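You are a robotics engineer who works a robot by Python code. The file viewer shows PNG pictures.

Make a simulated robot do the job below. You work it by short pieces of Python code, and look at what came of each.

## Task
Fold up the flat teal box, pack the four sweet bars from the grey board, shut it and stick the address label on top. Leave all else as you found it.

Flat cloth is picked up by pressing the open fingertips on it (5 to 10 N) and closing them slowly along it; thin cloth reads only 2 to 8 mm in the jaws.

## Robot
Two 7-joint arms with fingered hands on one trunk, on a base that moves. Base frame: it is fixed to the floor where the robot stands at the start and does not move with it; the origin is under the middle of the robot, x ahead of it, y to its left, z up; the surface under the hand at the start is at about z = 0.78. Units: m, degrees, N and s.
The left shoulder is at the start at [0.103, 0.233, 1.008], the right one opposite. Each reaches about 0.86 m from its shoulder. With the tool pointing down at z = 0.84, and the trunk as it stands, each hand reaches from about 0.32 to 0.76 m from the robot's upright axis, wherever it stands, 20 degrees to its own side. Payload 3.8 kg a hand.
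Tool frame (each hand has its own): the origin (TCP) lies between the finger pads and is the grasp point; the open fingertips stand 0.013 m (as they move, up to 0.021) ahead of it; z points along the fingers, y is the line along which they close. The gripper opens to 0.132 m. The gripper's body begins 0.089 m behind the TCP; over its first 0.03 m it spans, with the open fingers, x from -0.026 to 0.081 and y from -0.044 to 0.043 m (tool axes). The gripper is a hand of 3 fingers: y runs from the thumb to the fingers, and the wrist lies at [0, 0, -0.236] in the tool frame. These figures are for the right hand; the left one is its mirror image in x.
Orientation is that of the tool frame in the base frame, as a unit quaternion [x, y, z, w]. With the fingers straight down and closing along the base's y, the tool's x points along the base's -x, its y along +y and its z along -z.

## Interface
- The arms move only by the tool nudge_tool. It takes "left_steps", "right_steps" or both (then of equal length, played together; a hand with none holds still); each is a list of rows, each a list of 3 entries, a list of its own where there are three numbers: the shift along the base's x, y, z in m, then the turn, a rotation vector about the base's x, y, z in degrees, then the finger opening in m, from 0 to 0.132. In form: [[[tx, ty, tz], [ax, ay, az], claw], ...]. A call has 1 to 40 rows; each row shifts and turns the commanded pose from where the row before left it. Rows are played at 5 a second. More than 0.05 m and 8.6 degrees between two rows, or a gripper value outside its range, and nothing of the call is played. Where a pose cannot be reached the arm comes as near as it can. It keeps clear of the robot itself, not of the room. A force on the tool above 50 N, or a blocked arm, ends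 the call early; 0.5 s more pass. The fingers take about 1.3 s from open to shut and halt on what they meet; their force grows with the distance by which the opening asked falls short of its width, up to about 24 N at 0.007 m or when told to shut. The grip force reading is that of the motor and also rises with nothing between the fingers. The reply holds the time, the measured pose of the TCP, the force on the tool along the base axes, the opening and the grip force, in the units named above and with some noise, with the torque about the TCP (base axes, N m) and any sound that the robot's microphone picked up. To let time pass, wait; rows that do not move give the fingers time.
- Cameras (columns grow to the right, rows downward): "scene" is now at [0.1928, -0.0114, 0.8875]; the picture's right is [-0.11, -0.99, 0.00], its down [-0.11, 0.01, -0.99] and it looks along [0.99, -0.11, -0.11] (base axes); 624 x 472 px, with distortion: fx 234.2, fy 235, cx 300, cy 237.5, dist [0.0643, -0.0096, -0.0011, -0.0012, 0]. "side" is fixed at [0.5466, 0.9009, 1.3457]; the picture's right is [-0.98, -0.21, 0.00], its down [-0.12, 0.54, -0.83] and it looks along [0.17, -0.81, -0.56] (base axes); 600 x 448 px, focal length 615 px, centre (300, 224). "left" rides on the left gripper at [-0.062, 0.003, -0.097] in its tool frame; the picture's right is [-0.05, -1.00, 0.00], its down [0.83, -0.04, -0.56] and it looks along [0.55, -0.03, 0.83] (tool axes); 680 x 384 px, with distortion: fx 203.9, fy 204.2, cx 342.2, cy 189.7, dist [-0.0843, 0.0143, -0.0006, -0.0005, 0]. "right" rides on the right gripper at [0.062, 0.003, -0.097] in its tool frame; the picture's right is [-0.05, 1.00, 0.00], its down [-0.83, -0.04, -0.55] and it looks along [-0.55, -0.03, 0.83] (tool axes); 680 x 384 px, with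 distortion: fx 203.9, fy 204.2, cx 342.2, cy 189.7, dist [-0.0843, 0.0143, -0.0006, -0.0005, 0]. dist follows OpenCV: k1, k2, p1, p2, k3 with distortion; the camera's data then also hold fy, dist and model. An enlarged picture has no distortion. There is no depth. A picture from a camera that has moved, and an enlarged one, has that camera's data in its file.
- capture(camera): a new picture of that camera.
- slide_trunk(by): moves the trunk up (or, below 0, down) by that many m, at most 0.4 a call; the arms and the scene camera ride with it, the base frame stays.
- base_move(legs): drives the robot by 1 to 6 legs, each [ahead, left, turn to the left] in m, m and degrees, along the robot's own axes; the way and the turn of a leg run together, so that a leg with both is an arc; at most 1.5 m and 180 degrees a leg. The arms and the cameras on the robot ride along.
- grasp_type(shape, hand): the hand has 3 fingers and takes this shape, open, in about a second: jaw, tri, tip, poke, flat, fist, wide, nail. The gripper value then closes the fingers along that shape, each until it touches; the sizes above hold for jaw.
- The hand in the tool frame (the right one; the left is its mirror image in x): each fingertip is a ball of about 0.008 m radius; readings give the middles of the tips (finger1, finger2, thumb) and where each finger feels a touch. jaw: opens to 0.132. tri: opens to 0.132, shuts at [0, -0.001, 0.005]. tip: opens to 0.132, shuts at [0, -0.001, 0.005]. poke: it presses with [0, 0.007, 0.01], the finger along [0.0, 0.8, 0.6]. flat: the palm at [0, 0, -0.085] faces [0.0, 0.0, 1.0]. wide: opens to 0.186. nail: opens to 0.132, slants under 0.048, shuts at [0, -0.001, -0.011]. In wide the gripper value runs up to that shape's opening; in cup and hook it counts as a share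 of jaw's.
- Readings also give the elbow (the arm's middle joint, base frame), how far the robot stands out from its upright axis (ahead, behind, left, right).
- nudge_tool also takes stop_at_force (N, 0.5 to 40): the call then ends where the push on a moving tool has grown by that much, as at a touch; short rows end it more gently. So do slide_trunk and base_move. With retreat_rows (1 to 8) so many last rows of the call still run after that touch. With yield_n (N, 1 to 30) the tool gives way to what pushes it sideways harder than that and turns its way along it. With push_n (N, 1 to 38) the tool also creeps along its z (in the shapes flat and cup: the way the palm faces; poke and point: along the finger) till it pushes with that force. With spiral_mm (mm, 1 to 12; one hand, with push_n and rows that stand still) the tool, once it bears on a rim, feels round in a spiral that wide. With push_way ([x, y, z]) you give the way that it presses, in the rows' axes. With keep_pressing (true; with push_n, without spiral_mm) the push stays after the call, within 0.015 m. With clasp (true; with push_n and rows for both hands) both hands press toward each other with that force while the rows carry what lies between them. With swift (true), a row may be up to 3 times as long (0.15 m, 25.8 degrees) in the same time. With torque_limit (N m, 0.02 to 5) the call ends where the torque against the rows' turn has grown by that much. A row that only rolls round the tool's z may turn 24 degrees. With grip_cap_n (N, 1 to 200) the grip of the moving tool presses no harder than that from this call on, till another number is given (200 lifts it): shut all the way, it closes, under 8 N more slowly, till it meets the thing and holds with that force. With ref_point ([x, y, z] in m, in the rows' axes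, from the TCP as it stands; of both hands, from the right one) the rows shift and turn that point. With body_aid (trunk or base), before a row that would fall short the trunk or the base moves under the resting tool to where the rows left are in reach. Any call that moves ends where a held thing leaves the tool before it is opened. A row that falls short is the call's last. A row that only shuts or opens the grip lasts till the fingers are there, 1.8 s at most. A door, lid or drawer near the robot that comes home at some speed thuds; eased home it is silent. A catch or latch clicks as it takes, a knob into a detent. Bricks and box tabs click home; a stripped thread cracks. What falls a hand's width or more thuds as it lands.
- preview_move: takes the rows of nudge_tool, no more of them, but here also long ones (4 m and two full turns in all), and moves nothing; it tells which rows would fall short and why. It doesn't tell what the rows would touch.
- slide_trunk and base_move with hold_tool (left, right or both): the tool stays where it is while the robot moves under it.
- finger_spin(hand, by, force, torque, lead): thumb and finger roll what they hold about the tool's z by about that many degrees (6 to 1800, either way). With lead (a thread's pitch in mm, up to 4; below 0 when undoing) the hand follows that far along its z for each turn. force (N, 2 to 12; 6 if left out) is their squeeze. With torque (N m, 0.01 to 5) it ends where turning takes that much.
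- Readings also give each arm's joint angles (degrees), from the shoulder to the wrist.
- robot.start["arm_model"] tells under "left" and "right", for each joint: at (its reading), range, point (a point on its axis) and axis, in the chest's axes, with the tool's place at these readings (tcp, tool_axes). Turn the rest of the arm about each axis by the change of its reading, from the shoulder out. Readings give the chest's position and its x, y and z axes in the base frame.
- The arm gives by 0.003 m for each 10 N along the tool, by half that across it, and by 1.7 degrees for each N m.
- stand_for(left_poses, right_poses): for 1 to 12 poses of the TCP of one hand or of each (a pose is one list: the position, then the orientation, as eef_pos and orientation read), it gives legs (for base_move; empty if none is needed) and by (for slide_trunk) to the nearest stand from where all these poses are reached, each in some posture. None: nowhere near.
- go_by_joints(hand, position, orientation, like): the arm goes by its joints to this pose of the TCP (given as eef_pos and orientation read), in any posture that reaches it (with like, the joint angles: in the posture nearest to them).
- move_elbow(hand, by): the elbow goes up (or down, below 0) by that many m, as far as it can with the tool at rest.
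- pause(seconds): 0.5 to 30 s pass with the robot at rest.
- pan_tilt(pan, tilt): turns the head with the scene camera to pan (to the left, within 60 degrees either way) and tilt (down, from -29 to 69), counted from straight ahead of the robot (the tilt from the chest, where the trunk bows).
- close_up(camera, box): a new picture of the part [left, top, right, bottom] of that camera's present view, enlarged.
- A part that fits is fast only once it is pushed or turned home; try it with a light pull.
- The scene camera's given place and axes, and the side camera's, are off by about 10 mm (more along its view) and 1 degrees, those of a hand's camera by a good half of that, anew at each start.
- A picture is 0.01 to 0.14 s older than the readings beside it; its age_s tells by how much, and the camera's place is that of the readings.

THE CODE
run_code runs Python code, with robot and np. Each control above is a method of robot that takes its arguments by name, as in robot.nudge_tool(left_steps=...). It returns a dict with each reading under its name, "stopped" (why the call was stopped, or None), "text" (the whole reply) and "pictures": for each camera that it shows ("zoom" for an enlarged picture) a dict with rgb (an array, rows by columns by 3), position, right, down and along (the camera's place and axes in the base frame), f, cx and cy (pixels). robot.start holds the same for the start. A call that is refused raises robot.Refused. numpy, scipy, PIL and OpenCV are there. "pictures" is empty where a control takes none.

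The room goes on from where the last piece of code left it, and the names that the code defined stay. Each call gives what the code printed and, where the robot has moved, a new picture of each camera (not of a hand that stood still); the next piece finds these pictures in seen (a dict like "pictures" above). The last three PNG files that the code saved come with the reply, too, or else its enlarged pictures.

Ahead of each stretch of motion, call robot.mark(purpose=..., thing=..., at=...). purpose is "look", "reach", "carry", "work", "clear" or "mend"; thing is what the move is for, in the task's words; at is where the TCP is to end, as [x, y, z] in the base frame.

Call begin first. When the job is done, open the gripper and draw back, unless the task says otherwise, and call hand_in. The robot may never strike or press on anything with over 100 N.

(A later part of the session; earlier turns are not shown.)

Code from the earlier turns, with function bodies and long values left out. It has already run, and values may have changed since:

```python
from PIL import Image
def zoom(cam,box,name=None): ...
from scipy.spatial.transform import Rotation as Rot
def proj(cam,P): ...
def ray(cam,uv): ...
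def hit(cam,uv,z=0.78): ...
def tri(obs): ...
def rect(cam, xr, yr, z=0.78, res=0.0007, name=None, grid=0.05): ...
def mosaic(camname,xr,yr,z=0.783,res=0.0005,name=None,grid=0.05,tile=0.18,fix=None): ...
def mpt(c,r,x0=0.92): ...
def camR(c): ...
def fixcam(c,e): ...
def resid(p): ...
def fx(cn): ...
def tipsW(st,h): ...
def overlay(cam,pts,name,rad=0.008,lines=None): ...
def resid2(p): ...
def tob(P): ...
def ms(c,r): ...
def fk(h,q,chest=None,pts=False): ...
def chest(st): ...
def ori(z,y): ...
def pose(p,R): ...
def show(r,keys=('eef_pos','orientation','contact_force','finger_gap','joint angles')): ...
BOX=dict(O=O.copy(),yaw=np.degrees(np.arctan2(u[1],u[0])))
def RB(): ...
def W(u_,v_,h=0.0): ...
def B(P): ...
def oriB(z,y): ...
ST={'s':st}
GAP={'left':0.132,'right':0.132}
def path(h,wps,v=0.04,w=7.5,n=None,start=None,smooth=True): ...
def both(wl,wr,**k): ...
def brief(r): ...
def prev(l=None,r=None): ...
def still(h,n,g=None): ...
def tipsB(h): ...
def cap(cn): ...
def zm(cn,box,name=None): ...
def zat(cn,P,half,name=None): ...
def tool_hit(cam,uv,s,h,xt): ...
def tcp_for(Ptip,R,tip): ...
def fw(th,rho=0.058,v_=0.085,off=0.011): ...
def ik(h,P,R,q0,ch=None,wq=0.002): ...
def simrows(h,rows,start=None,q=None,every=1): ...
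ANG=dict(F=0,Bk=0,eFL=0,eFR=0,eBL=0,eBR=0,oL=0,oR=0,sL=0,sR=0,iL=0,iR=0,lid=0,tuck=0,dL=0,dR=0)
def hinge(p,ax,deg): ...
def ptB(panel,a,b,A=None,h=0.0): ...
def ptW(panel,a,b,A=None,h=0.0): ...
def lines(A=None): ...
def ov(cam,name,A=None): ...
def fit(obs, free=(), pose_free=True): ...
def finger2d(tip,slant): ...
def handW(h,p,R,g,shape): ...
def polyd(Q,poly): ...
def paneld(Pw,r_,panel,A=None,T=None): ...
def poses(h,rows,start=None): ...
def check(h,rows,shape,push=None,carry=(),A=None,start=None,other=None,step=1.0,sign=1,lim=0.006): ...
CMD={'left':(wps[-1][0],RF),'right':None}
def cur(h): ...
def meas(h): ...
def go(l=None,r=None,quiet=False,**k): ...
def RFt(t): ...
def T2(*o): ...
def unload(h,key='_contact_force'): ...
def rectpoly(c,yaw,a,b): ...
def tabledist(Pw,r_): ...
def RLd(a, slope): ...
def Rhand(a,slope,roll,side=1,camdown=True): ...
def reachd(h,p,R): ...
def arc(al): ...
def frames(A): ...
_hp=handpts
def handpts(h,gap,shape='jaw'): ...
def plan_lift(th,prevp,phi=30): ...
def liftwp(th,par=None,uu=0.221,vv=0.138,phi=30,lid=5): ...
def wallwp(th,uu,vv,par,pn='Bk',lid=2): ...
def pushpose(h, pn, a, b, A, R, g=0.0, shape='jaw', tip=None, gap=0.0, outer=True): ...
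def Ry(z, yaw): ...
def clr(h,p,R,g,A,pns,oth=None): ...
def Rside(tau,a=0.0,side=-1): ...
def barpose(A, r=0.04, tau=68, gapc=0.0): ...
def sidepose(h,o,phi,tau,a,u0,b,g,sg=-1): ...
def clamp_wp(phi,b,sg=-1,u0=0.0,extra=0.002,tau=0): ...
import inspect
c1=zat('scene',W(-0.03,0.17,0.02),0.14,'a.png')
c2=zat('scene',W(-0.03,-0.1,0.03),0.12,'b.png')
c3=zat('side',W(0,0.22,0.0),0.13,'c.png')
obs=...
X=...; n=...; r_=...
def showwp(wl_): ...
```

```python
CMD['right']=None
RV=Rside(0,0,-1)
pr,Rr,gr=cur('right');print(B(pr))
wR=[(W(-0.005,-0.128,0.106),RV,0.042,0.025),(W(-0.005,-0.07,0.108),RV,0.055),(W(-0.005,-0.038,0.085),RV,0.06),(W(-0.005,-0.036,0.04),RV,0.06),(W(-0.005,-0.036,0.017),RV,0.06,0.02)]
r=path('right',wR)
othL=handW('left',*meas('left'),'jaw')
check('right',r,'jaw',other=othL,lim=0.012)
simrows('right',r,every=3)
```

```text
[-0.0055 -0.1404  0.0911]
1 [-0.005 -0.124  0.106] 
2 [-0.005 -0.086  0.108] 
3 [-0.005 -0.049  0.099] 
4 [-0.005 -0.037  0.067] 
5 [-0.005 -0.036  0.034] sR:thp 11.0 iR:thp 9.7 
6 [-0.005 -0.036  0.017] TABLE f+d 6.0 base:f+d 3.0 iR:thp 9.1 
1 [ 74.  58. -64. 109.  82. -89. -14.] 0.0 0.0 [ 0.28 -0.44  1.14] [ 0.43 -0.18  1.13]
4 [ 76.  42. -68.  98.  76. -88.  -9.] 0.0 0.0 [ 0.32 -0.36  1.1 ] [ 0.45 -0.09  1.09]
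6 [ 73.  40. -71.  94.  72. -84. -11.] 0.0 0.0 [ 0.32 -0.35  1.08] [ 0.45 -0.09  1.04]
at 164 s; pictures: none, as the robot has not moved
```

```python
robot.mark(purpose='reach',thing='teal box floor (hold it down)',at=list(map(float,W(-0.005,-0.036,0.013))))
go(r=r)
go(r=still('right',3),push_n=5)
print(ST['s']['text'])
```

```text
left B [-0.0127  0.1207  0.0701] z [ 0.04 -0.93 -0.38] y [-0.99 -0.09  0.13] F [-2.5, 0.4, 14.0] gap 0.0425 gf 0.9 q [ 65.  52. -77.  75. -22.  54.  -8.]
right B [-0.0048 -0.0352  0.0166] z [ 0.  0. -1.] y [0.01 1.   0.  ] F [-0.5, 0.2, -0.2] gap 0.0597 gf 0.1 q [ 73.  40. -71.  94.  72. -83. -10.]
t 165.9 stopped None ['left_still pressing with: 14', 'left_touch: [[-0.0191, 0.0514, -0.025], -, [-0.0066, -0.0409, -0.011]]', 'right_touch: [-, -, [0.0018, -0.0427, 0.0146]]', "right joints allow a turn about the tool's z of: [200.0, -160.0]"]
right off target by [-0.9 -0.4 -3.6]
left B [-0.0128  0.1201  0.0703] z [ 0.04 -0.92 -0.38] y [-0.99 -0.1   0.12] F [-1.5, -0.1, 14.9] gap 0.0428 gf 0.5 q [ 65.  52. -77.  75. -22.  54.  -8.]
right B [-0.0059 -0.0364  0.0134] z [ 0.    0.01 -1.  ] y [0.01 1.   0.01] F [-0.3, -0.6, 4.7] gap 0.0598 gf 0.0 q [ 73.  40. -71.  94.  72. -83. -10.]
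t 167.0 stopped None ['left_mean force: [-2.11, 0.31, 14.47]', 'left_still pressing with: 14', 'left_touch: [[-0.019, 0.051, -0.0245], -, [-0.0062, -0.0403, -0.0111]]', 'right_mean force: [0.1, -0.29, 2.75]', 'right_touch: [[0.0121, 0.0383, 0.0135], -, -]', "right joints allow a turn about the tool's z of: [200.0, -160.0]"]
time: 167.0
left_eef_pos: [0.4708, 0.0647, 0.8533]
left_orientation: [-0.585, 0.589, -0.338, -0.444]
left_contact_force: [-1.5, -0.1, 14.9]
left_mean force: [-2.11, 0.31, 14.47]
left_still pressing with: 14
left_ft_torque: [0.21, -0.28, 0.08]
left_finger_gap: 0.0428
left_grasp_force: 0.5
left_shape: jaw
left_fingertips: [[-0.0116, 0.0305, 0.0051], [0.0121, 0.0299, 0.0062], [-0.0001, -0.0291, 0.0041]]
left_touch: [[-0.019, 0.051, -0.0245], -, [-0.0062, -0.0403, -0.0111]]
left_joint angles: [65.1, 52.0, -76.6, 75.1, -22.1, 54.2, -8.1]
left_elbow: [0.2759, 0.4247, 1.073]
right_eef_pos: [0.4488, -0.0904, 0.7964]
right_orientation: [0.095, 0.995, 0.003, 0.001]
right_contact_force: [-0.3, -0.6, 4.7]
right_mean force: [0.1, -0.29, 2.75]
right_ft_torque: [0.14, 0.03, 0.03]
right_finger_gap: 0.0598
right_grasp_force: 0.0
right_shape: jaw
right_fingertips: [[0.0114, 0.0377, 0.0044], [-0.0113, 0.0373, 0.005], [-0.0004, -0.0387, 0.0049]]
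right_touch: [[0.0121, 0.0383, 0.0135], -, -]
right_joint angles: [72.9, 39.6, -71.3, 94.3, 71.7, -82.7, -10.0]
right_elbow: [0.3205, -0.3579, 1.0785]
right joints allow a turn about the tool's z of: [200.0, -160.0]
trunk travel left (down, up): [-0.47, 0.012]
robot x, y, heading: [0.0009, 0.0011, -0.1]
stands out: [0.551, 0.28, 0.496, 0.418]
chest position: [-0.009, 0.0011, 1.1733]
chest axes: [[0.9841, 0.0, -0.1776], [0.0, 1.0, 0.0001], [0.1776, -0.0001, 0.9841]]
head pan, tilt: [-5.1, 36.0]
at 167 s; pictures: scene, right, side
```

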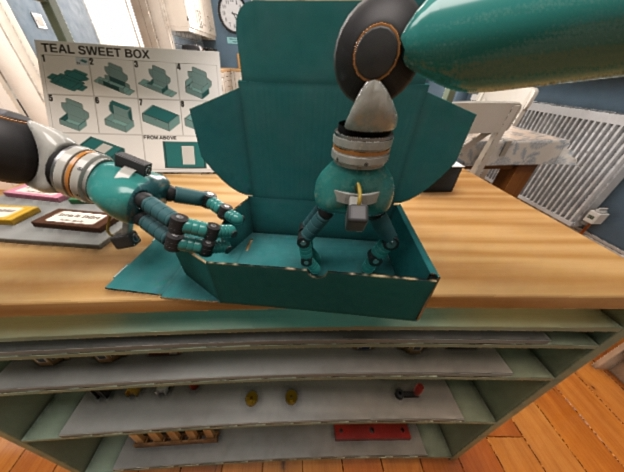

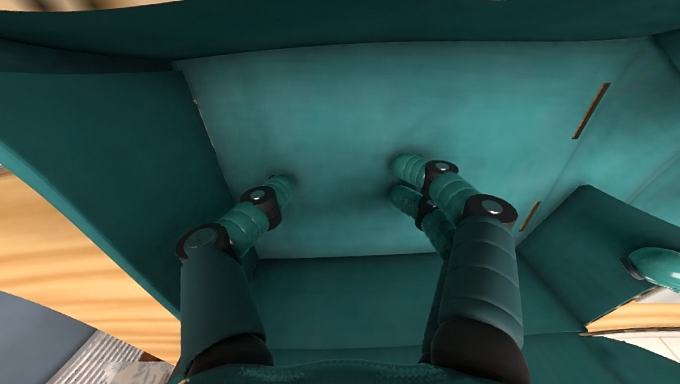

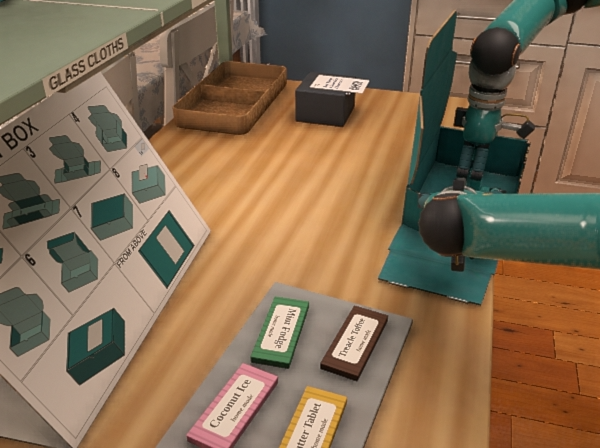

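```python
def rigid_rows(h,O1,yaw1,n,pre=0):
    O0=np.array(BOX['O']);dy=yaw1-BOX['yaw'];Rz=Rot.from_euler('z',dy,degrees=True).as_matrix()[:2,:2]
    c=np.linalg.solve(np.eye(2)-Rz,np.array(O1)-Rz@O0);c=np.r_[c,0]
    p=meas(h)[0];s=np.linspace(0,1,n+1);s=s*s*(3-2*s)*0.6+0.4*s
    P=[c+Rot.from_euler('z',dy*x,degrees=True).apply(p-c) for x in s]
    return still(h,pre)+[[list(map(float,P[i+1]-P[i])),[0,0,float(dy*(s[i+1]-s[i]))],GAP[h]] for i in range(n)],c
O1=(0.5125,-0.044);Y1=12.0
l,c=rigid_rows('left',O1,Y1,9,3);r,c=rigid_rows('right',O1,Y1,9,3);print(c,B(c))
CMD['left']=None;CMD['right']=None
print(poses('left',l)[-1][0],poses('right',r)[-1][0])
simrows('left',l,every=6);simrows('right',r,every=6)
```

```text
[0.4575 0.0784 0.    ] [-0.0284  0.1312 -0.783 ]
[0.475  0.0709 0.8533] [ 0.5143 -0.0808  0.7964]
1 [ 65.  52. -77.  75. -22.  54.  -8.] 0.0 0.0 [0.27 0.43 1.07] [0.5  0.28 0.94]
7 [ 63.  57. -77.  85. -19.  40.  -7.] 0.0 0.0 [0.26 0.45 1.08] [0.47 0.29 0.94]
12 [ 60.  62. -77.  97. -14.  22.  -8.] 0.0 0.0 [0.24 0.47 1.08] [0.42 0.28 0.94]
1 [ 73.  40. -71.  95.  72. -83. -10.] 0.0 0.0 [ 0.32 -0.36  1.08] [ 0.45 -0.09  1.03]
7 [ 74.  38. -71.  87.  73. -82. -25.] 0.0 0.0 [ 0.32 -0.34  1.08] [ 0.48 -0.09  1.03]
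12 [ 77.  33. -71.  75.  75. -81. -44.] 0.0 0.0 [ 0.33 -0.31  1.08] [ 0.51 -0.08  1.03]
at 167 s; pictures: none, as the robot has not moved
```

```python
robot.mark(purpose='work',thing='teal box (turn it so the left flap overhangs)',at=list(map(float,poses('right',r)[-1][0])))
res=go(l=l,r=r,push_n=6,push_way=[0,0,-1])
BOX['O']=np.array(O1);BOX['yaw']=Y1
brief(res)
cs=zat('side',W(0,0.08,0.03),0.25,'s.png');ov(cs,'so.png')
cc=zat('scene',W(0,0.05,0.03),0.26,'c.png');ov(cc,'co.png')
Image.fromarray(cc['rgb']).save('c.png')
```

```text
left off target by [-0.4  1.7 -3.2]
left B [-0.0101  0.1287  0.0671] z [ 0.39 -0.84 -0.37] y [-0.87 -0.47  0.14] F [-0.7, 0.8, 6.3] gap 0.0436 gf 0.4 q [ 56.  61. -74.  96. -20.  24.  -3.]
right B [ 0.057  -0.0145  0.0137] z [-0.    0.01 -1.  ] y [-0.38  0.93  0.01] F [-1.4, -0.3, 5.9] gap 0.0597 gf 0.0 q [ 78.  33. -72.  75.  76. -81. -44.]
t 169.9 stopped None ['left_touch: [[-0.019, 0.051, -0.0328], -, [-0.0073, -0.0429, -0.0095]]', 'right_touch: [[0.0122, 0.0384, 0.014], [-0.0106, 0.0389, 0.0139], [-0.0108, -0.06, -0.0472]]', "left joints allow a turn about the tool's z of: [200.0, -240.0]", "right joints allow a turn about the tool's z of: [270.0, -130.0]"]
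left B [-0.0124  0.1218  0.0671] z [ 0.04 -0.93 -0.37] y [-0.99 -0.09  0.14] F [-0.7, 0.8, 6.3] gap 0.0436 gf 0.4 q [ 56.  61. -74.  96. -20.  24.  -3.]
right B [-0.0055 -0.0361  0.0137] z [ 0.    0.01 -1.  ] y [0.01 1.   0.01] F [-1.4, -0.3, 5.9] gap 0.0597 gf 0.0 q [ 78.  33. -72.  75.  76. -81. -44.]
t 169.9 stopped None ['left_touch: [[-0.019, 0.051, -0.0328], -, [-0.0073, -0.0429, -0.0095]]', 'right_touch: [[0.0122, 0.0384, 0.014], [-0.0106, 0.0389, 0.0139], [-0.0108, -0.06, -0.0472]]', "left joints allow a turn about the tool's z of: [200.0, -240.0]", "right joints allow a turn about the tool's z of: [270.0, -130.0]"]
at 170 s; pictures: scene, right, left, side, so.png, co.png, c.png
```

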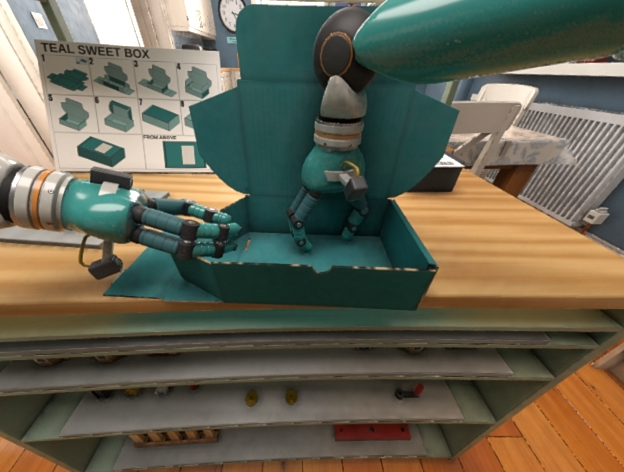

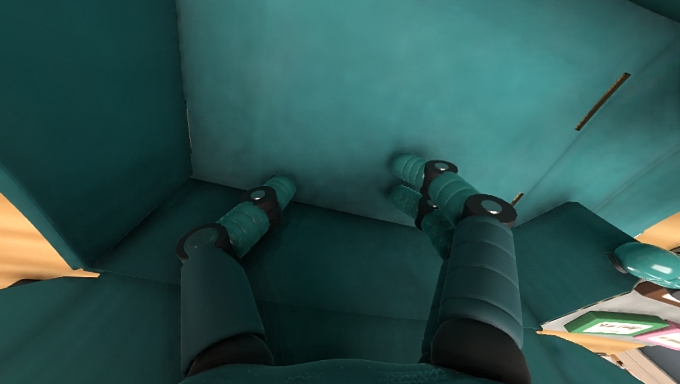

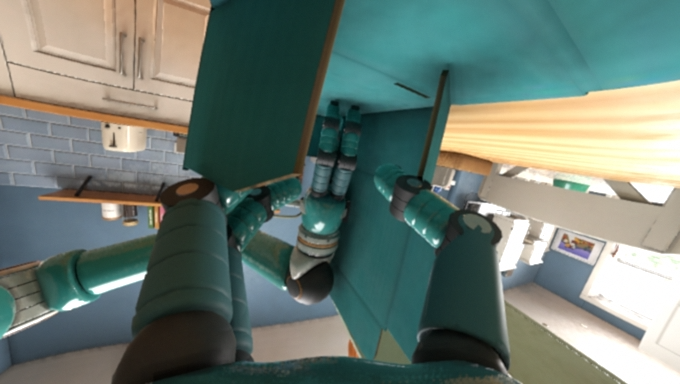

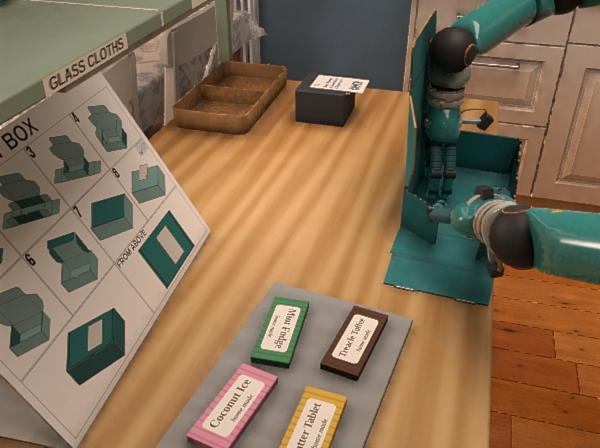

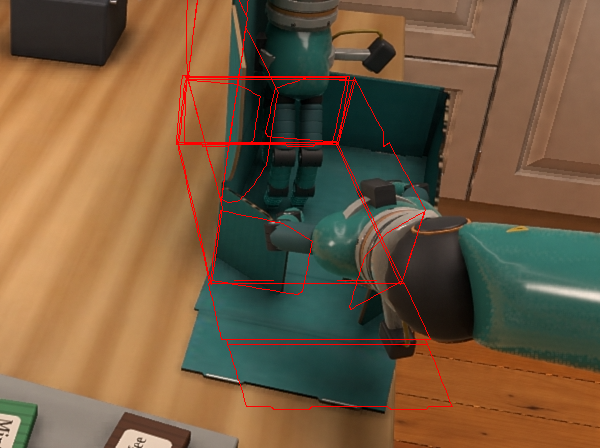

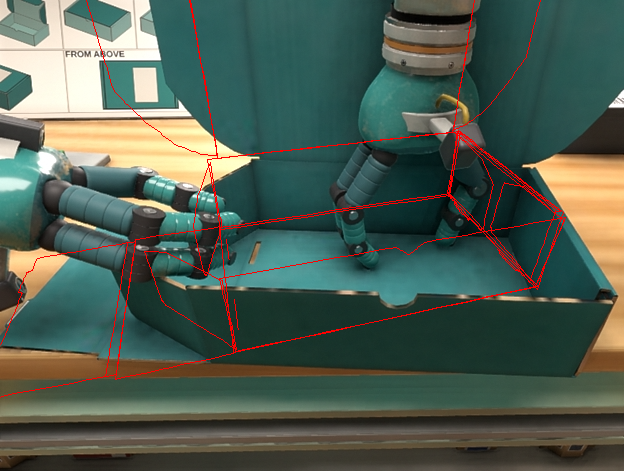

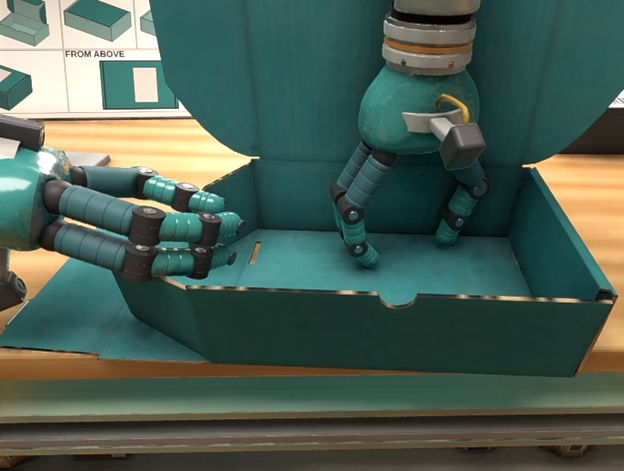

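```python
BOX['O']=np.array([0.467,-0.055]);BOX['yaw']=-7
obs=[(cs,(183,369),'iL',0.073,0.2737),(cs,(385,407),'iL',-0.073,0.2737),(cs,(194,308),'oL',0.08,0.1957),(cc,(97,355),'oL',-0.08,0.1957),(cc,(186,286),'F',-0.151,0.1205),(cc,(380,293),'F',-0.151,0.012),(cc,(416,295),'F',-0.151,-0.012),(cc,(251,158),'Bk',0.153,0.1205),(cc,(258,229),'base',0.079,0.119),(cc,(575,374),'oR',-0.08,-0.1217)]
fit(obs,free=['F','Bk'])
cl=cap('left');cr=cap('right')
ov(cs,'so.png');ov(cl,'lo.png');ov(cr,'ro.png')
brief(ST['s']);print(tipsB('left'),tipsB('right'))
```

```text
O [ 0.4694 -0.0564] yaw -6.99 {'F': 83.4, 'Bk': 89.2} res mm [0.3 3.1 1.2 1.5 0.5 1.6 2.1 1.1 3.2 2. ]
left B [-0.0101  0.1288  0.0671] z [ 0.34 -0.86 -0.37] y [-0.9  -0.41  0.14] F [-0.7, 0.8, 6.3] gap 0.0436 gf 0.4 q [ 56.  61. -74.  96. -20.  24.  -3.]
right B [ 0.0478 -0.0184  0.0137] z [-0.    0.01 -1.  ] y [-0.32  0.95  0.01] F [-1.4, -0.3, 5.9] gap 0.0597 gf 0.0 q [ 78.  33. -72.  75.  76. -81. -44.]
t 169.9 stopped None ['left_touch: [[-0.019, 0.051, -0.0328], -, [-0.0073, -0.0429, -0.0095]]', 'right_touch: [[0.0122, 0.0384, 0.014], [-0.0106, 0.0389, 0.0139], [-0.0108, -0.06, -0.0472]]', "left joints allow a turn about the tool's z of: [200.0, -240.0]", "right joints allow a turn about the tool's z of: [270.0, -130.0]"]
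[[-0.0383  0.115   0.0579]
 [-0.0317  0.1076  0.08  ]
 [ 0.019   0.138   0.0609]] [[ 0.0249  0.0137  0.0095]
 [ 0.0466  0.0206  0.0089]
 [ 0.0606 -0.0549  0.0086]]
at 170 s; pictures: so.png, lo.png, ro.png
```

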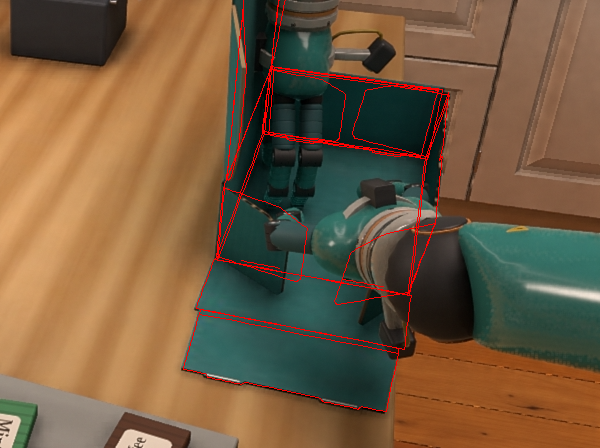

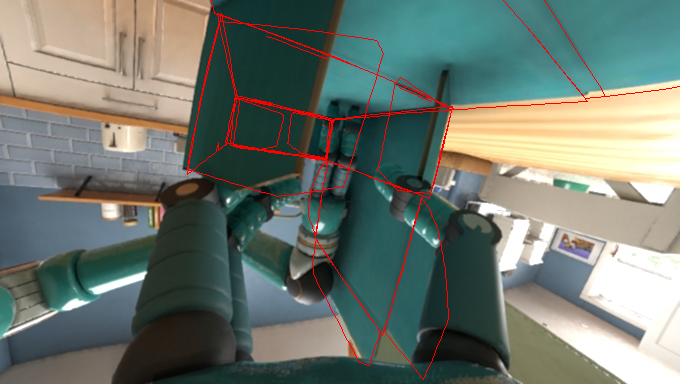

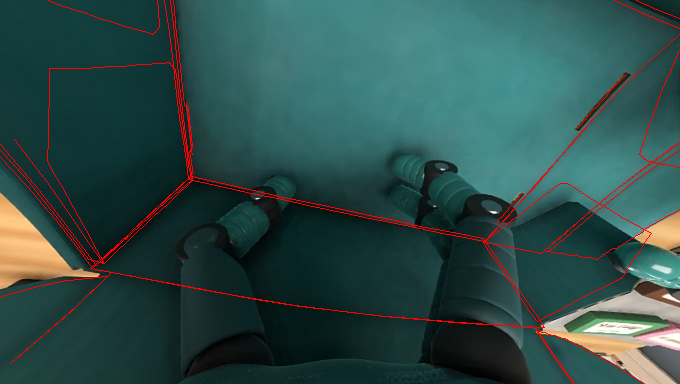

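```python
ANG['eFL']=35;ANG['eBL']=55
O0=np.array(BOX['O']);Y0=float(BOX['yaw']);cpiv=W(-0.005,0.143)[:2]
def setbox(y):
    Rz=Rot.from_euler('z',y-Y0,degrees=True).as_matrix()[:2,:2];BOX['O']=cpiv+Rz@(O0-cpiv);BOX['yaw']=y
wR=[]
othL=handW('left',*meas('left'),'jaw')
for y,a,ry,vv in [(-7,0.2,16,-0.06),(-4,0.36,13,-0.066),(2,0.4,10,-0.072),(8,0.4,8,-0.075),(13.5,0.4,7,-0.075)]:
    setbox(y)
    R=Ry((a,0.0,-np.sqrt(1-a*a)),ry)
    p=tcp_for(W(0.0705 if y>-7 else 0.067,vv,0.015),R,[0,-0.0385,0.0045])
    wR.append((p,R,0.06,0.02));print(y,B(p).round(3),clr('right',p,R,0.06,ANG,['Bk','lid','F','iR','base'],othL))
print(BOX,W(-0.073,0.2737),W(0.073,0.277),W(-0.079,0.1217),W(-0.079,-0.1217))
setbox(Y0)
unload('right')
r=path('right',wR);print(len(r));simrows('right',r,every=3)
```

```text
-7 [ 0.056 -0.023  0.017] {'Bk': 2, 'lid': 0, 'F': 53, 'iR': 24, 'base': -1, 'tab': 2, 'oth': 78, 'reach': 0.492}
-4 [ 0.061 -0.028  0.016] {'Bk': -2, 'lid': 12, 'F': 36, 'iR': 18, 'base': -4, 'tab': -1, 'oth': 86, 'reach': 0.473}
2 [ 0.063 -0.034  0.017] {'Bk': -2, 'lid': 15, 'F': 32, 'iR': 12, 'base': -4, 'tab': -1, 'oth': 92, 'reach': 0.481}
8 [ 0.064 -0.037  0.017] {'Bk': -4, 'lid': 15, 'F': 33, 'iR': 9, 'base': -3, 'tab': 0, 'oth': 93, 'reach': 0.498}
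13.5 [ 0.065 -0.037  0.017] {'Bk': -5, 'lid': 14, 'F': 34, 'iR': 9, 'base': -3, 'tab': 0, 'oth': 91, 'reach': 0.514}
{'O': array([ 0.5201, -0.0518]), 'yaw': 13.5} [0.3852 0.1973 0.783 ] [0.5264 0.2346 0.783 ] [0.4148 0.0481 0.783 ] [ 0.4717 -0.1885  0.783 ]
6
1 [ 76.  36. -72.  83.  68. -79. -36.] 0.0 0.0 [ 0.33 -0.33  1.09] [ 0.49 -0.08  1.03]
4 [ 73.  39. -74.  90.  50. -71. -29.] 0.0 0.0 [ 0.32 -0.35  1.08] [ 0.46 -0.09  1.02]
6 [ 75.  36. -73.  80.  56. -64. -44.] 0.0 0.0 [ 0.33 -0.33  1.08] [ 0.5  -0.09  1.02]
at 170 s; pictures: none, as the robot has not moved
```

```python
wR=[(w_[0]+np.array([0,0,0.008]),)+tuple(w_[1:3])+(0.016,) for w_ in wR]
r=path('right',wR);print(len(r))
robot.mark(purpose='mend',thing='teal box (fingertips slid; push it round by its back wall)',at=list(map(float,wR[-1][0])))
res=go(r=r,quiet=True)
setbox(13.5)
brief(res)
cs=zat('side',W(0,0.08,0.03),0.25,'s.png');ov(cs,'so.png')
cc=zat('scene',W(0,0.05,0.03),0.26,'c.png');ov(cc,'co.png')
Image.fromarray(cc['rgb']).save('c.png')
```

```text
7
left B [-0.0148  0.1314  0.0641] z [ 0.01 -0.93 -0.37] y [-0.99 -0.06  0.13] F [0.3, -0.3, 3.0] gap 0.0434 gf 1.2 q [ 56.  61. -73.  96. -20.  23.  -4.]
right B [ 0.0641 -0.0354  0.0241] z [ 0.4  -0.01 -0.92] y [-0.1   0.99 -0.05] F [-0.8, -0.1, -1.0] gap 0.06 gf 0.0 q [ 77.  36. -75.  81.  56. -64. -43.]
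t 172.2 stopped None ['left_touch: [[-0.0186, 0.0553, -0.0266], -, [-0.0072, -0.0431, -0.0102]]', 'right_touch: [-, [-0.0162, 0.0394, 0.015], -]', "right joints allow a turn about the tool's z of: [280.0, -140.0]"]
at 172 s; pictures: scene, right, side, so.png, co.png, c.png
```

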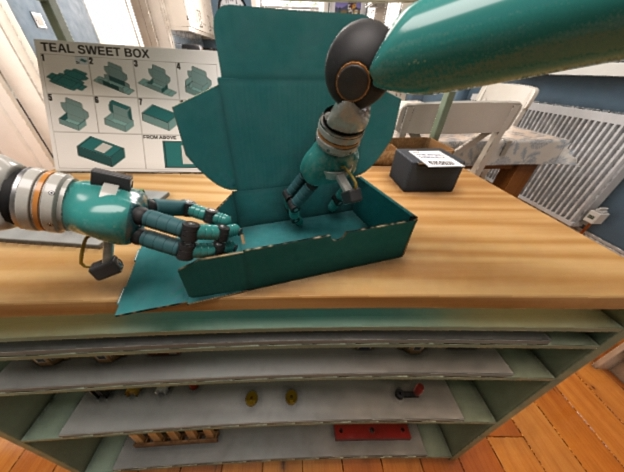

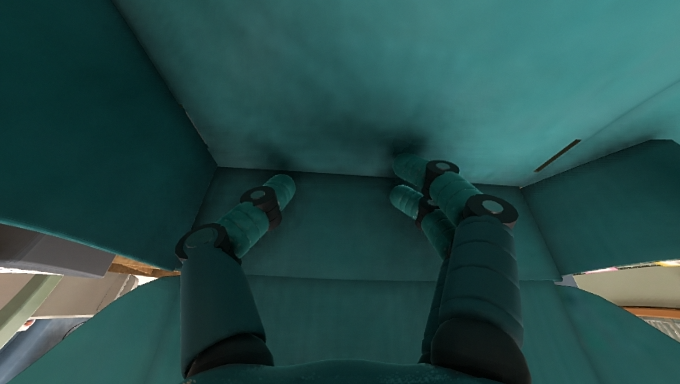

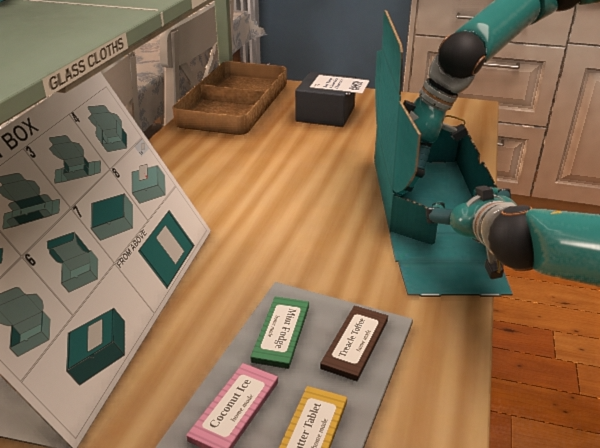

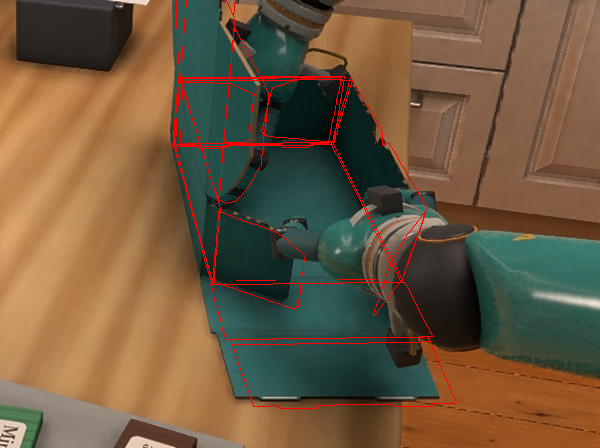

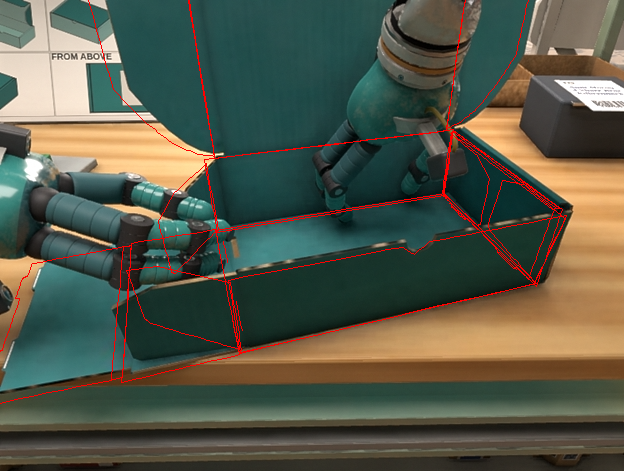

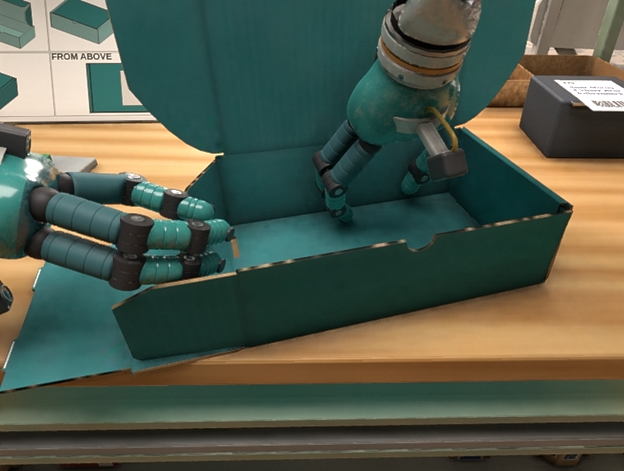

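```python
c1=zat('scene',W(-0.03,0.18,0.02),0.16,'a.png')
c3=zat('side',W(0,0.19,0.02),0.15,'c.png')
cl=cap('left');Image.fromarray(cl['rgb']).save('l.png')
```

```text
at 172 s; pictures: a.png, c.png, l.png
```

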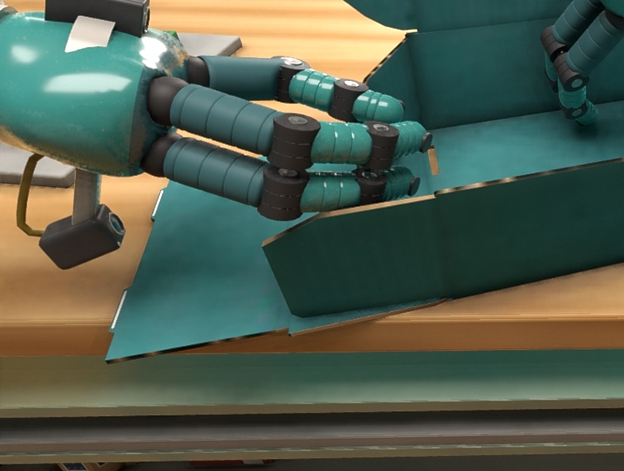

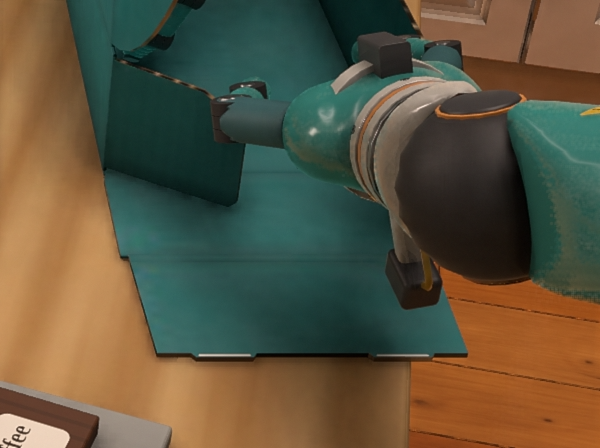

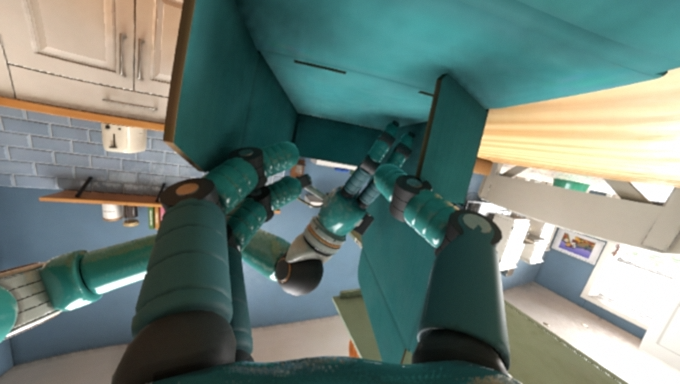

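```python
ANG['eFL']=10
obs=[(c3,(155,353),'iL',0.073,0.2737),(c3,(467,353),'iL',-0.073,0.2737),(c3,(120,256),'oL',0.08,0.1957),(c1,(106,359),'iL',-0.073,0.2737),(c1,(289,333),'oL',-0.08,0.1957),(c1,(436,191),'F',-0.151,0.1205),(cc,(404,241),'F',-0.151,0.012),(cc,(436,235),'F',-0.151,-0.012),(c1,(406,33),'Bk',0.153,0.1205),(cc,(545,281),'oR',-0.08,-0.1217),
(c1,(262,244),'eFL',-0.134,0.1945),(c1,(292,314),'eFL',-0.085,0.1935),(c3,(235,205),'eBL',0.084,0.193)]
fit(obs,free=['F','Bk','eFL','eBL'])
ov(c1,'a.png');ov(c3,'c.png');ov(cl,'l.png')
brief(ST['s']);print(tipsB('left'),tipsB('right'))
Pc=W(-0.073,0.2737);print(Pc,0.408+0.067*(Pc[1]+0.04)-Pc[0], hit(c3,(411,362),0.78))
```

```text
O [ 0.5256 -0.059 ] yaw 12.07 {'F': 84.7, 'Bk': 91.2, 'eFL': 2.4, 'eBL': 59.9} res mm [1.4 0.3 1.3 0.9 1.8 0.3 0.3 0.7 0.1 3.6 0.3 1.  0.2]
left B [-0.022   0.1393  0.0641] z [ 0.03 -0.93 -0.37] y [-0.99 -0.09  0.13] F [0.3, -0.3, 3.0] gap 0.0434 gf 1.2 q [ 56.  61. -73.  96. -20.  23.  -4.]
right B [ 0.0611 -0.0255  0.0241] z [ 0.4   0.   -0.92] y [-0.12  0.99 -0.05] F [-0.8, -0.1, -1.0] gap 0.06 gf 0.0 q [ 77.  36. -75.  81.  56. -64. -43.]
t 172.2 stopped None ['left_touch: [[-0.0186, 0.0553, -0.0266], -, [-0.0072, -0.0431, -0.0102]]', 'right_touch: [-, [-0.0162, 0.0394, 0.015], -]', "right joints allow a turn about the tool's z of: [280.0, -140.0]"]
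[[-0.0531  0.1355  0.0547]
 [-0.0494  0.1265  0.0769]
 [ 0.0086  0.1384  0.0581]] [[ 0.0473  0.0109  0.013 ]
 [ 0.0687  0.013   0.0222]
 [ 0.0682 -0.0638  0.0217]]
[0.397  0.1934 0.783 ] 0.02665993411957751 [0.4224 0.2014 0.78  ]
at 172 s; pictures: a.png, c.png, l.png
```

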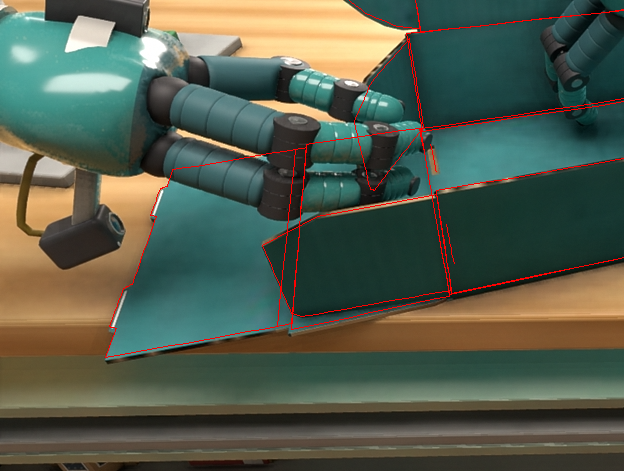

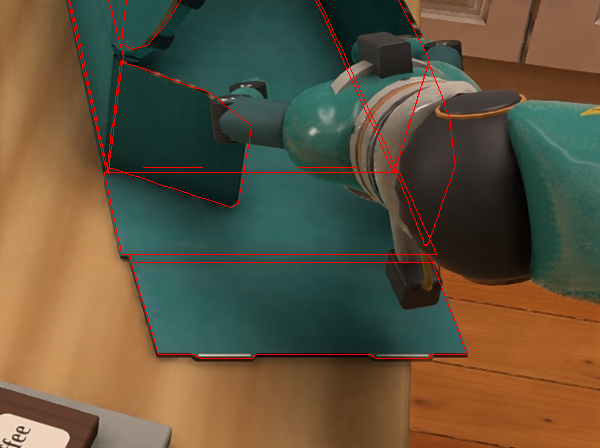

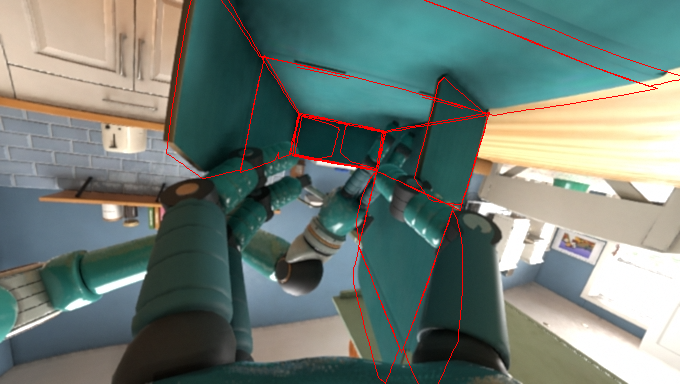

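```python
RV=Rside(0,0,-1)
wR=[(W(0.025,-0.033,0.024),Ry((0.18,0,-0.98),3),0.06,0.025),(W(0.0,-0.036,0.016),RV,0.06,0.02)]
r=path('right',wR);print(len(r))
othL=handW('left',*meas('left'),'jaw')
check('right',r,'jaw',other=othL,lim=0.008)
robot.mark(purpose='work',thing='teal box floor (hold it down)',at=list(map(float,W(0,-0.036,0.013))))
go(r=r,quiet=True)
res=go(r=still('right',3),push_n=24,keep_pressing=True)
```

```text
4
1 [ 0.045 -0.03   0.025] base:f+d 6.7 
2 [ 0.029 -0.032  0.024] base:f+d 7.4 
3 [ 0.014 -0.034  0.022] base:f+d 6.4 
4 [ 0.    -0.036  0.016] TABLE f+d 5.0 base:f+d 2.0 
right off target by [ 0.1  2.9 -1.6]
left B [-0.0247  0.1392  0.0632] z [ 0.03 -0.93 -0.38] y [-0.99 -0.09  0.14] F [-0.4, -0.4, 3.7] gap 0.0439 gf 0.1 q [ 56.  60. -74.  96. -20.  24.  -4.]
right B [ 0.0001 -0.0331  0.0144] z [ 0.  0. -1.] y [-0.  1.  0.] F [-4.3, -2.0, 25.4] gap 0.0597 gf 0.1 q [ 78.  32. -72.  70.  77. -80. -49.]
t 174.5 stopped None ['left_mean force: [0.08, -0.26, 2.44]', 'left_touch: [[-0.0176, 0.0559, -0.0276], -, [-0.0073, -0.0445, -0.0114]]', 'right_mean force: [-2.79, -1.39, 15.89]', 'right_still pressing with: 24', 'right_touch: [[0.0127, 0.0385, 0.0142], [-0.0114, 0.0368, 0.0144], [0.001, -0.0443, 0.0135]]', "right joints allow a turn about the tool's z of: [270.0, -120.0]"]
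at 175 s; pictures: scene, right, side
```

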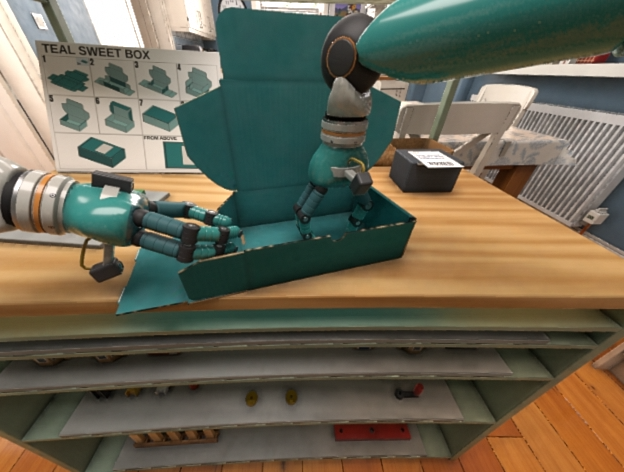

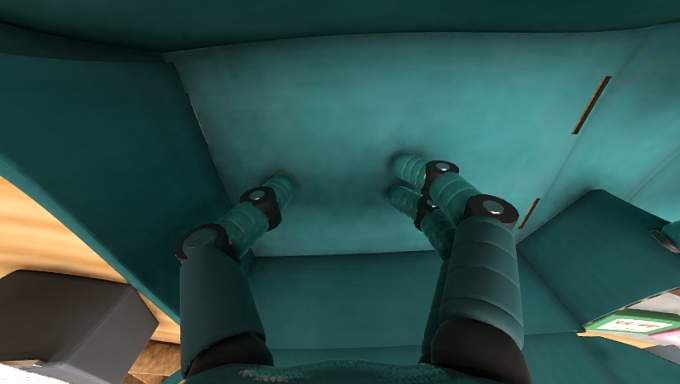

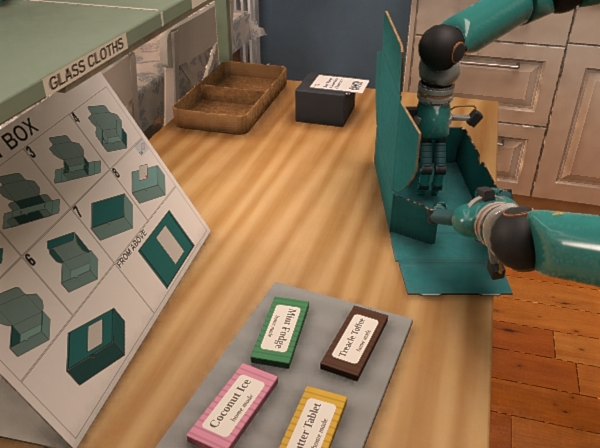

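```python
CMD['left']=None
wL=[(W(-0.023,0.141,0.085),Rhand(0.02,25,-6),0.046,0.02),(W(-0.018,0.16,0.103),Rhand(0.0,30,-2),0.065,0.03),(W(-0.014,0.19,0.102),Rhand(0,33,0),0.095,0.03)]
print((RB().inv()*Rhand(0.02,25,-6)).apply(np.eye(3)).round(2))
l=path('left',wL)
othR=handW('right',*meas('right'),'jaw')
check('left',l,'jaw',other=othR,lim=0.008);simrows('left',l,every=2)
```

```text
[[ 0.1  -0.42  0.9 ]
 [-0.99 -0.06  0.09]
 [ 0.02 -0.91 -0.42]]
1 [-0.023  0.14   0.08 ] 
2 [-0.02   0.152  0.099] 
3 [-0.016  0.171  0.103] 
4 [-0.014  0.19   0.102] 
1 [ 59.  62. -74.  98. -27.  23.   4.] 0.0 0.0 [0.23 0.47 1.09] [0.42 0.28 0.96]
3 [ 62.  68. -73. 101. -41.  29.  15.] 0.0 0.0 [0.23 0.49 1.12] [0.43 0.3  1.01]
4 [ 62.  70. -73. 101. -42.  30.  15.] 0.0 0.0 [0.22 0.5  1.13] [0.43 0.32 1.01]
at 175 s; pictures: none, as the robot has not moved
```

```python
robot.mark(purpose='mend',thing='left ears of the teal box (dragged open; get outside them)',at=list(map(float,wL[-1][0])))
go(l=l)
c1=zat('scene',W(-0.0,0.15,0.04),0.13,'a.png')
c3=zat('side',W(0,0.17,0.03),0.15,'c.png')
cl=cap('left');Image.fromarray(cl['rgb']).save('l.png')
```

```text
left B [-0.0131  0.1915  0.1038] z [ 0.   -0.84 -0.54] y [-1.  0. -0.] F [0.3, -0.4, -0.3] gap 0.0939 gf 0.1 q [ 71.  72. -84. 101. -28.  27.   4.]
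right B [-0.0006 -0.0346  0.0133] z [ 0.    0.01 -1.  ] y [-0.    1.    0.01] F [-4.4, -2.8, 21.9] gap 0.0589 gf 0.0 q [ 78.  33. -72.  71.  77. -80. -49.]
t 176.5 stopped None ['right_still pressing with: 24', 'right_touch: [[0.0113, 0.0387, 0.0136], [-0.0105, 0.0382, 0.0148], [0.0007, -0.0428, 0.0138]]', "left joints allow a turn about the tool's z of: [200.0, -230.0]"]
at 177 s; pictures: scene, left, side, a.png, c.png, l.png
```

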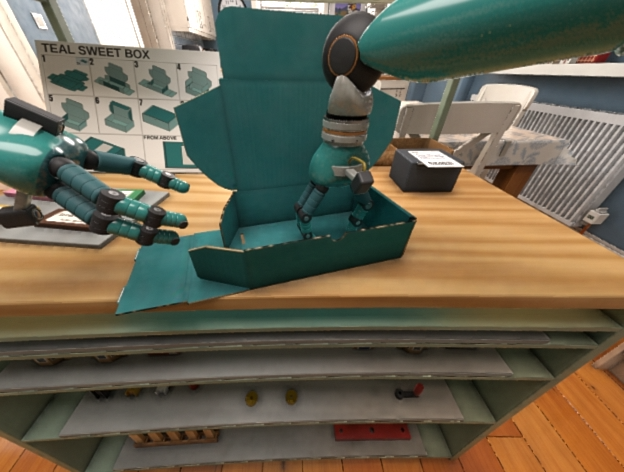

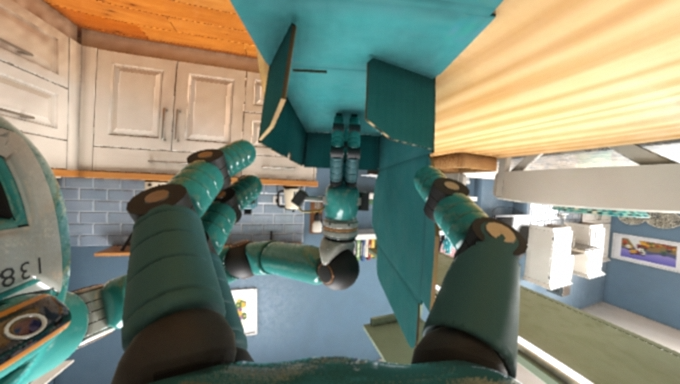

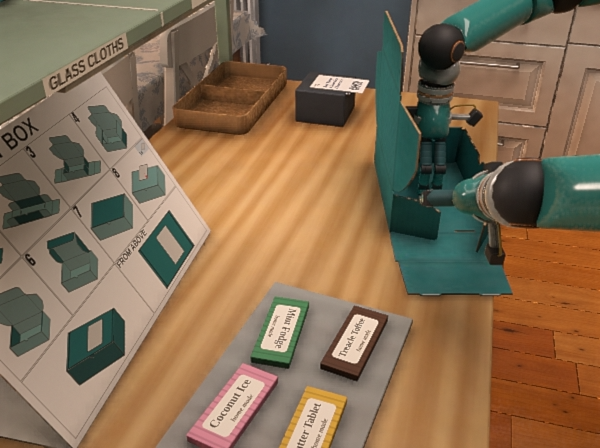

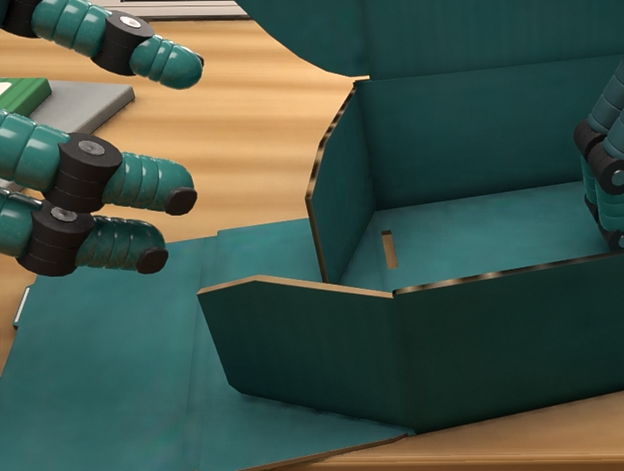

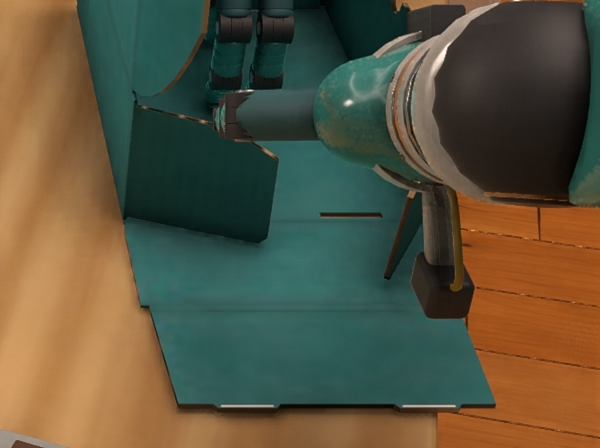

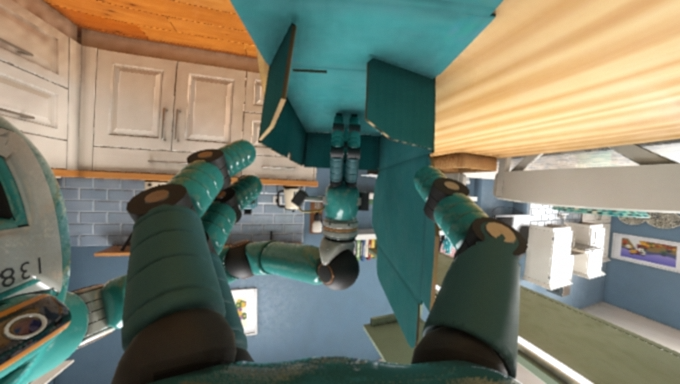

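```python
ANG['eFL']=30;ANG['eBL']=72
obs=[(c3,(176,403),'iL',0.073,0.2737),(c3,(495,403),'iL',-0.073,0.2737),(c3,(139,304),'oL',0.08,0.1957),(c1,(394,293),'F',-0.151,0.1205),(c1,(355,81),'Bk',0.153,0.1205),(c1,(375,211),'base',0.079,0.119),(cc,(545,281),'oR',-0.08,-0.1217),
(c1,(198,292),'eFL',-0.134,0.1945),(c1,(231,386),'eFL',-0.086,0.1945),(c3,(264,241),'eBL',0.084,0.193),(c3,(278,158),'eBL',0.134,0.1945),(c3,(387,279),'eFL',-0.084,0.193)]
fit(obs,free=['F','Bk','eFL','eBL'])
def earang(p,R,g,pn,A0,start=20):
    Pw,r_,n=handW('left',p,R,g,'jaw');A=dict(A0)
    # first angle, counted down from 175, at which the ear meets the hand
    for e in np.arange(172,start,-1.0):
        A[pn]=e;d=paneld(Pw,r_,pn,A)
        if d.min()<0:
            j=d.argmin();Tm=frames(A)[pn];q=(B(Pw[j])-Tm[:3,3])@Tm[:3,:3];return e+1,'%s(%.3f,%.3f)'%(n[j],q[0],q[1])
    return None,''
for sl_,hh,vv,g_,uc in [(33,0.045,0.075,0.07,-0.002),(33,0.045,0.068,0.07,-0.002),(40,0.042,0.07,0.072,-0.002),(45,0.042,0.07,0.074,-0.002),(50,0.042,0.07,0.074,-0.002),(45,0.042,0.072,0.066,-0.002)]:
    p=W(uc,vv,hh);R=Rhand(0,sl_,0)
    print(sl_,hh,vv,g_,earang(p,R,g_,'eFL',ANG),earang(p,R,g_,'eBL',ANG),clr('left',p,R,g_,ANG,['F','Bk','lid','dL','oL','iL'],othR))
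```

```text
O [ 0.5261 -0.0597] yaw 12.15 {'F': 84.3, 'Bk': 90.5, 'eFL': 27.1, 'eBL': 69.6} res mm [1.6 1.  1.4 1.3 0.7 3.  2.9 0.1 1.6 0.9 0.7 1.3]
33 0.045 0.075 0.07 (np.float64(154.0), 'f+d(-0.129,0.188)') (np.float64(153.0), 'thd(0.123,0.182)') {'F': 9, 'Bk': 7, 'lid': 7, 'dL': 7, 'oL': 32, 'iL': 32, 'tab': 26, 'oth': 30, 'reach': 0.489}
33 0.045 0.068 0.07 (np.float64(157.0), 'f+d(-0.129,0.194)') (np.float64(159.0), 'thp(0.150,0.142)') {'F': 9, 'Bk': 7, 'lid': 7, 'dL': 8, 'oL': 32, 'iL': 32, 'tab': 26, 'oth': 25, 'reach': 0.491}
40 0.042 0.07 0.072 (np.float64(157.0), 'f+d(-0.125,0.193)') (np.float64(160.0), 'thp(0.152,0.143)') {'F': 9, 'Bk': 6, 'lid': 6, 'dL': 8, 'oL': 43, 'iL': 45, 'tab': 24, 'oth': 27, 'reach': 0.487}
45 0.042 0.07 0.074 (np.float64(158.0), 'f+d(-0.124,0.192)') (np.float64(159.0), 'thp(0.155,0.145)') {'F': 9, 'Bk': 6, 'lid': 6, 'dL': 8, 'oL': 45, 'iL': 56, 'tab': 24, 'oth': 28, 'reach': 0.485}
50 0.042 0.07 0.074 (np.float64(159.0), 'f+d(-0.123,0.193)') (np.float64(157.0), 'thm(0.149,0.157)') {'F': 9, 'Bk': 6, 'lid': 6, 'dL': 10, 'oL': 45, 'iL': 67, 'tab': 24, 'oth': 28, 'reach': 0.485}
45 0.042 0.072 0.066 (np.float64(155.0), 'f+d(-0.124,0.193)') (np.float64(155.0), 'thp(0.154,0.145)') {'F': 11, 'Bk': 8, 'lid': 8, 'dL': 10, 'oL': 43, 'iL': 56, 'tab': 24, 'oth': 27, 'reach': 0.484}
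at 177 s; pictures: none, as the robot has not moved
```

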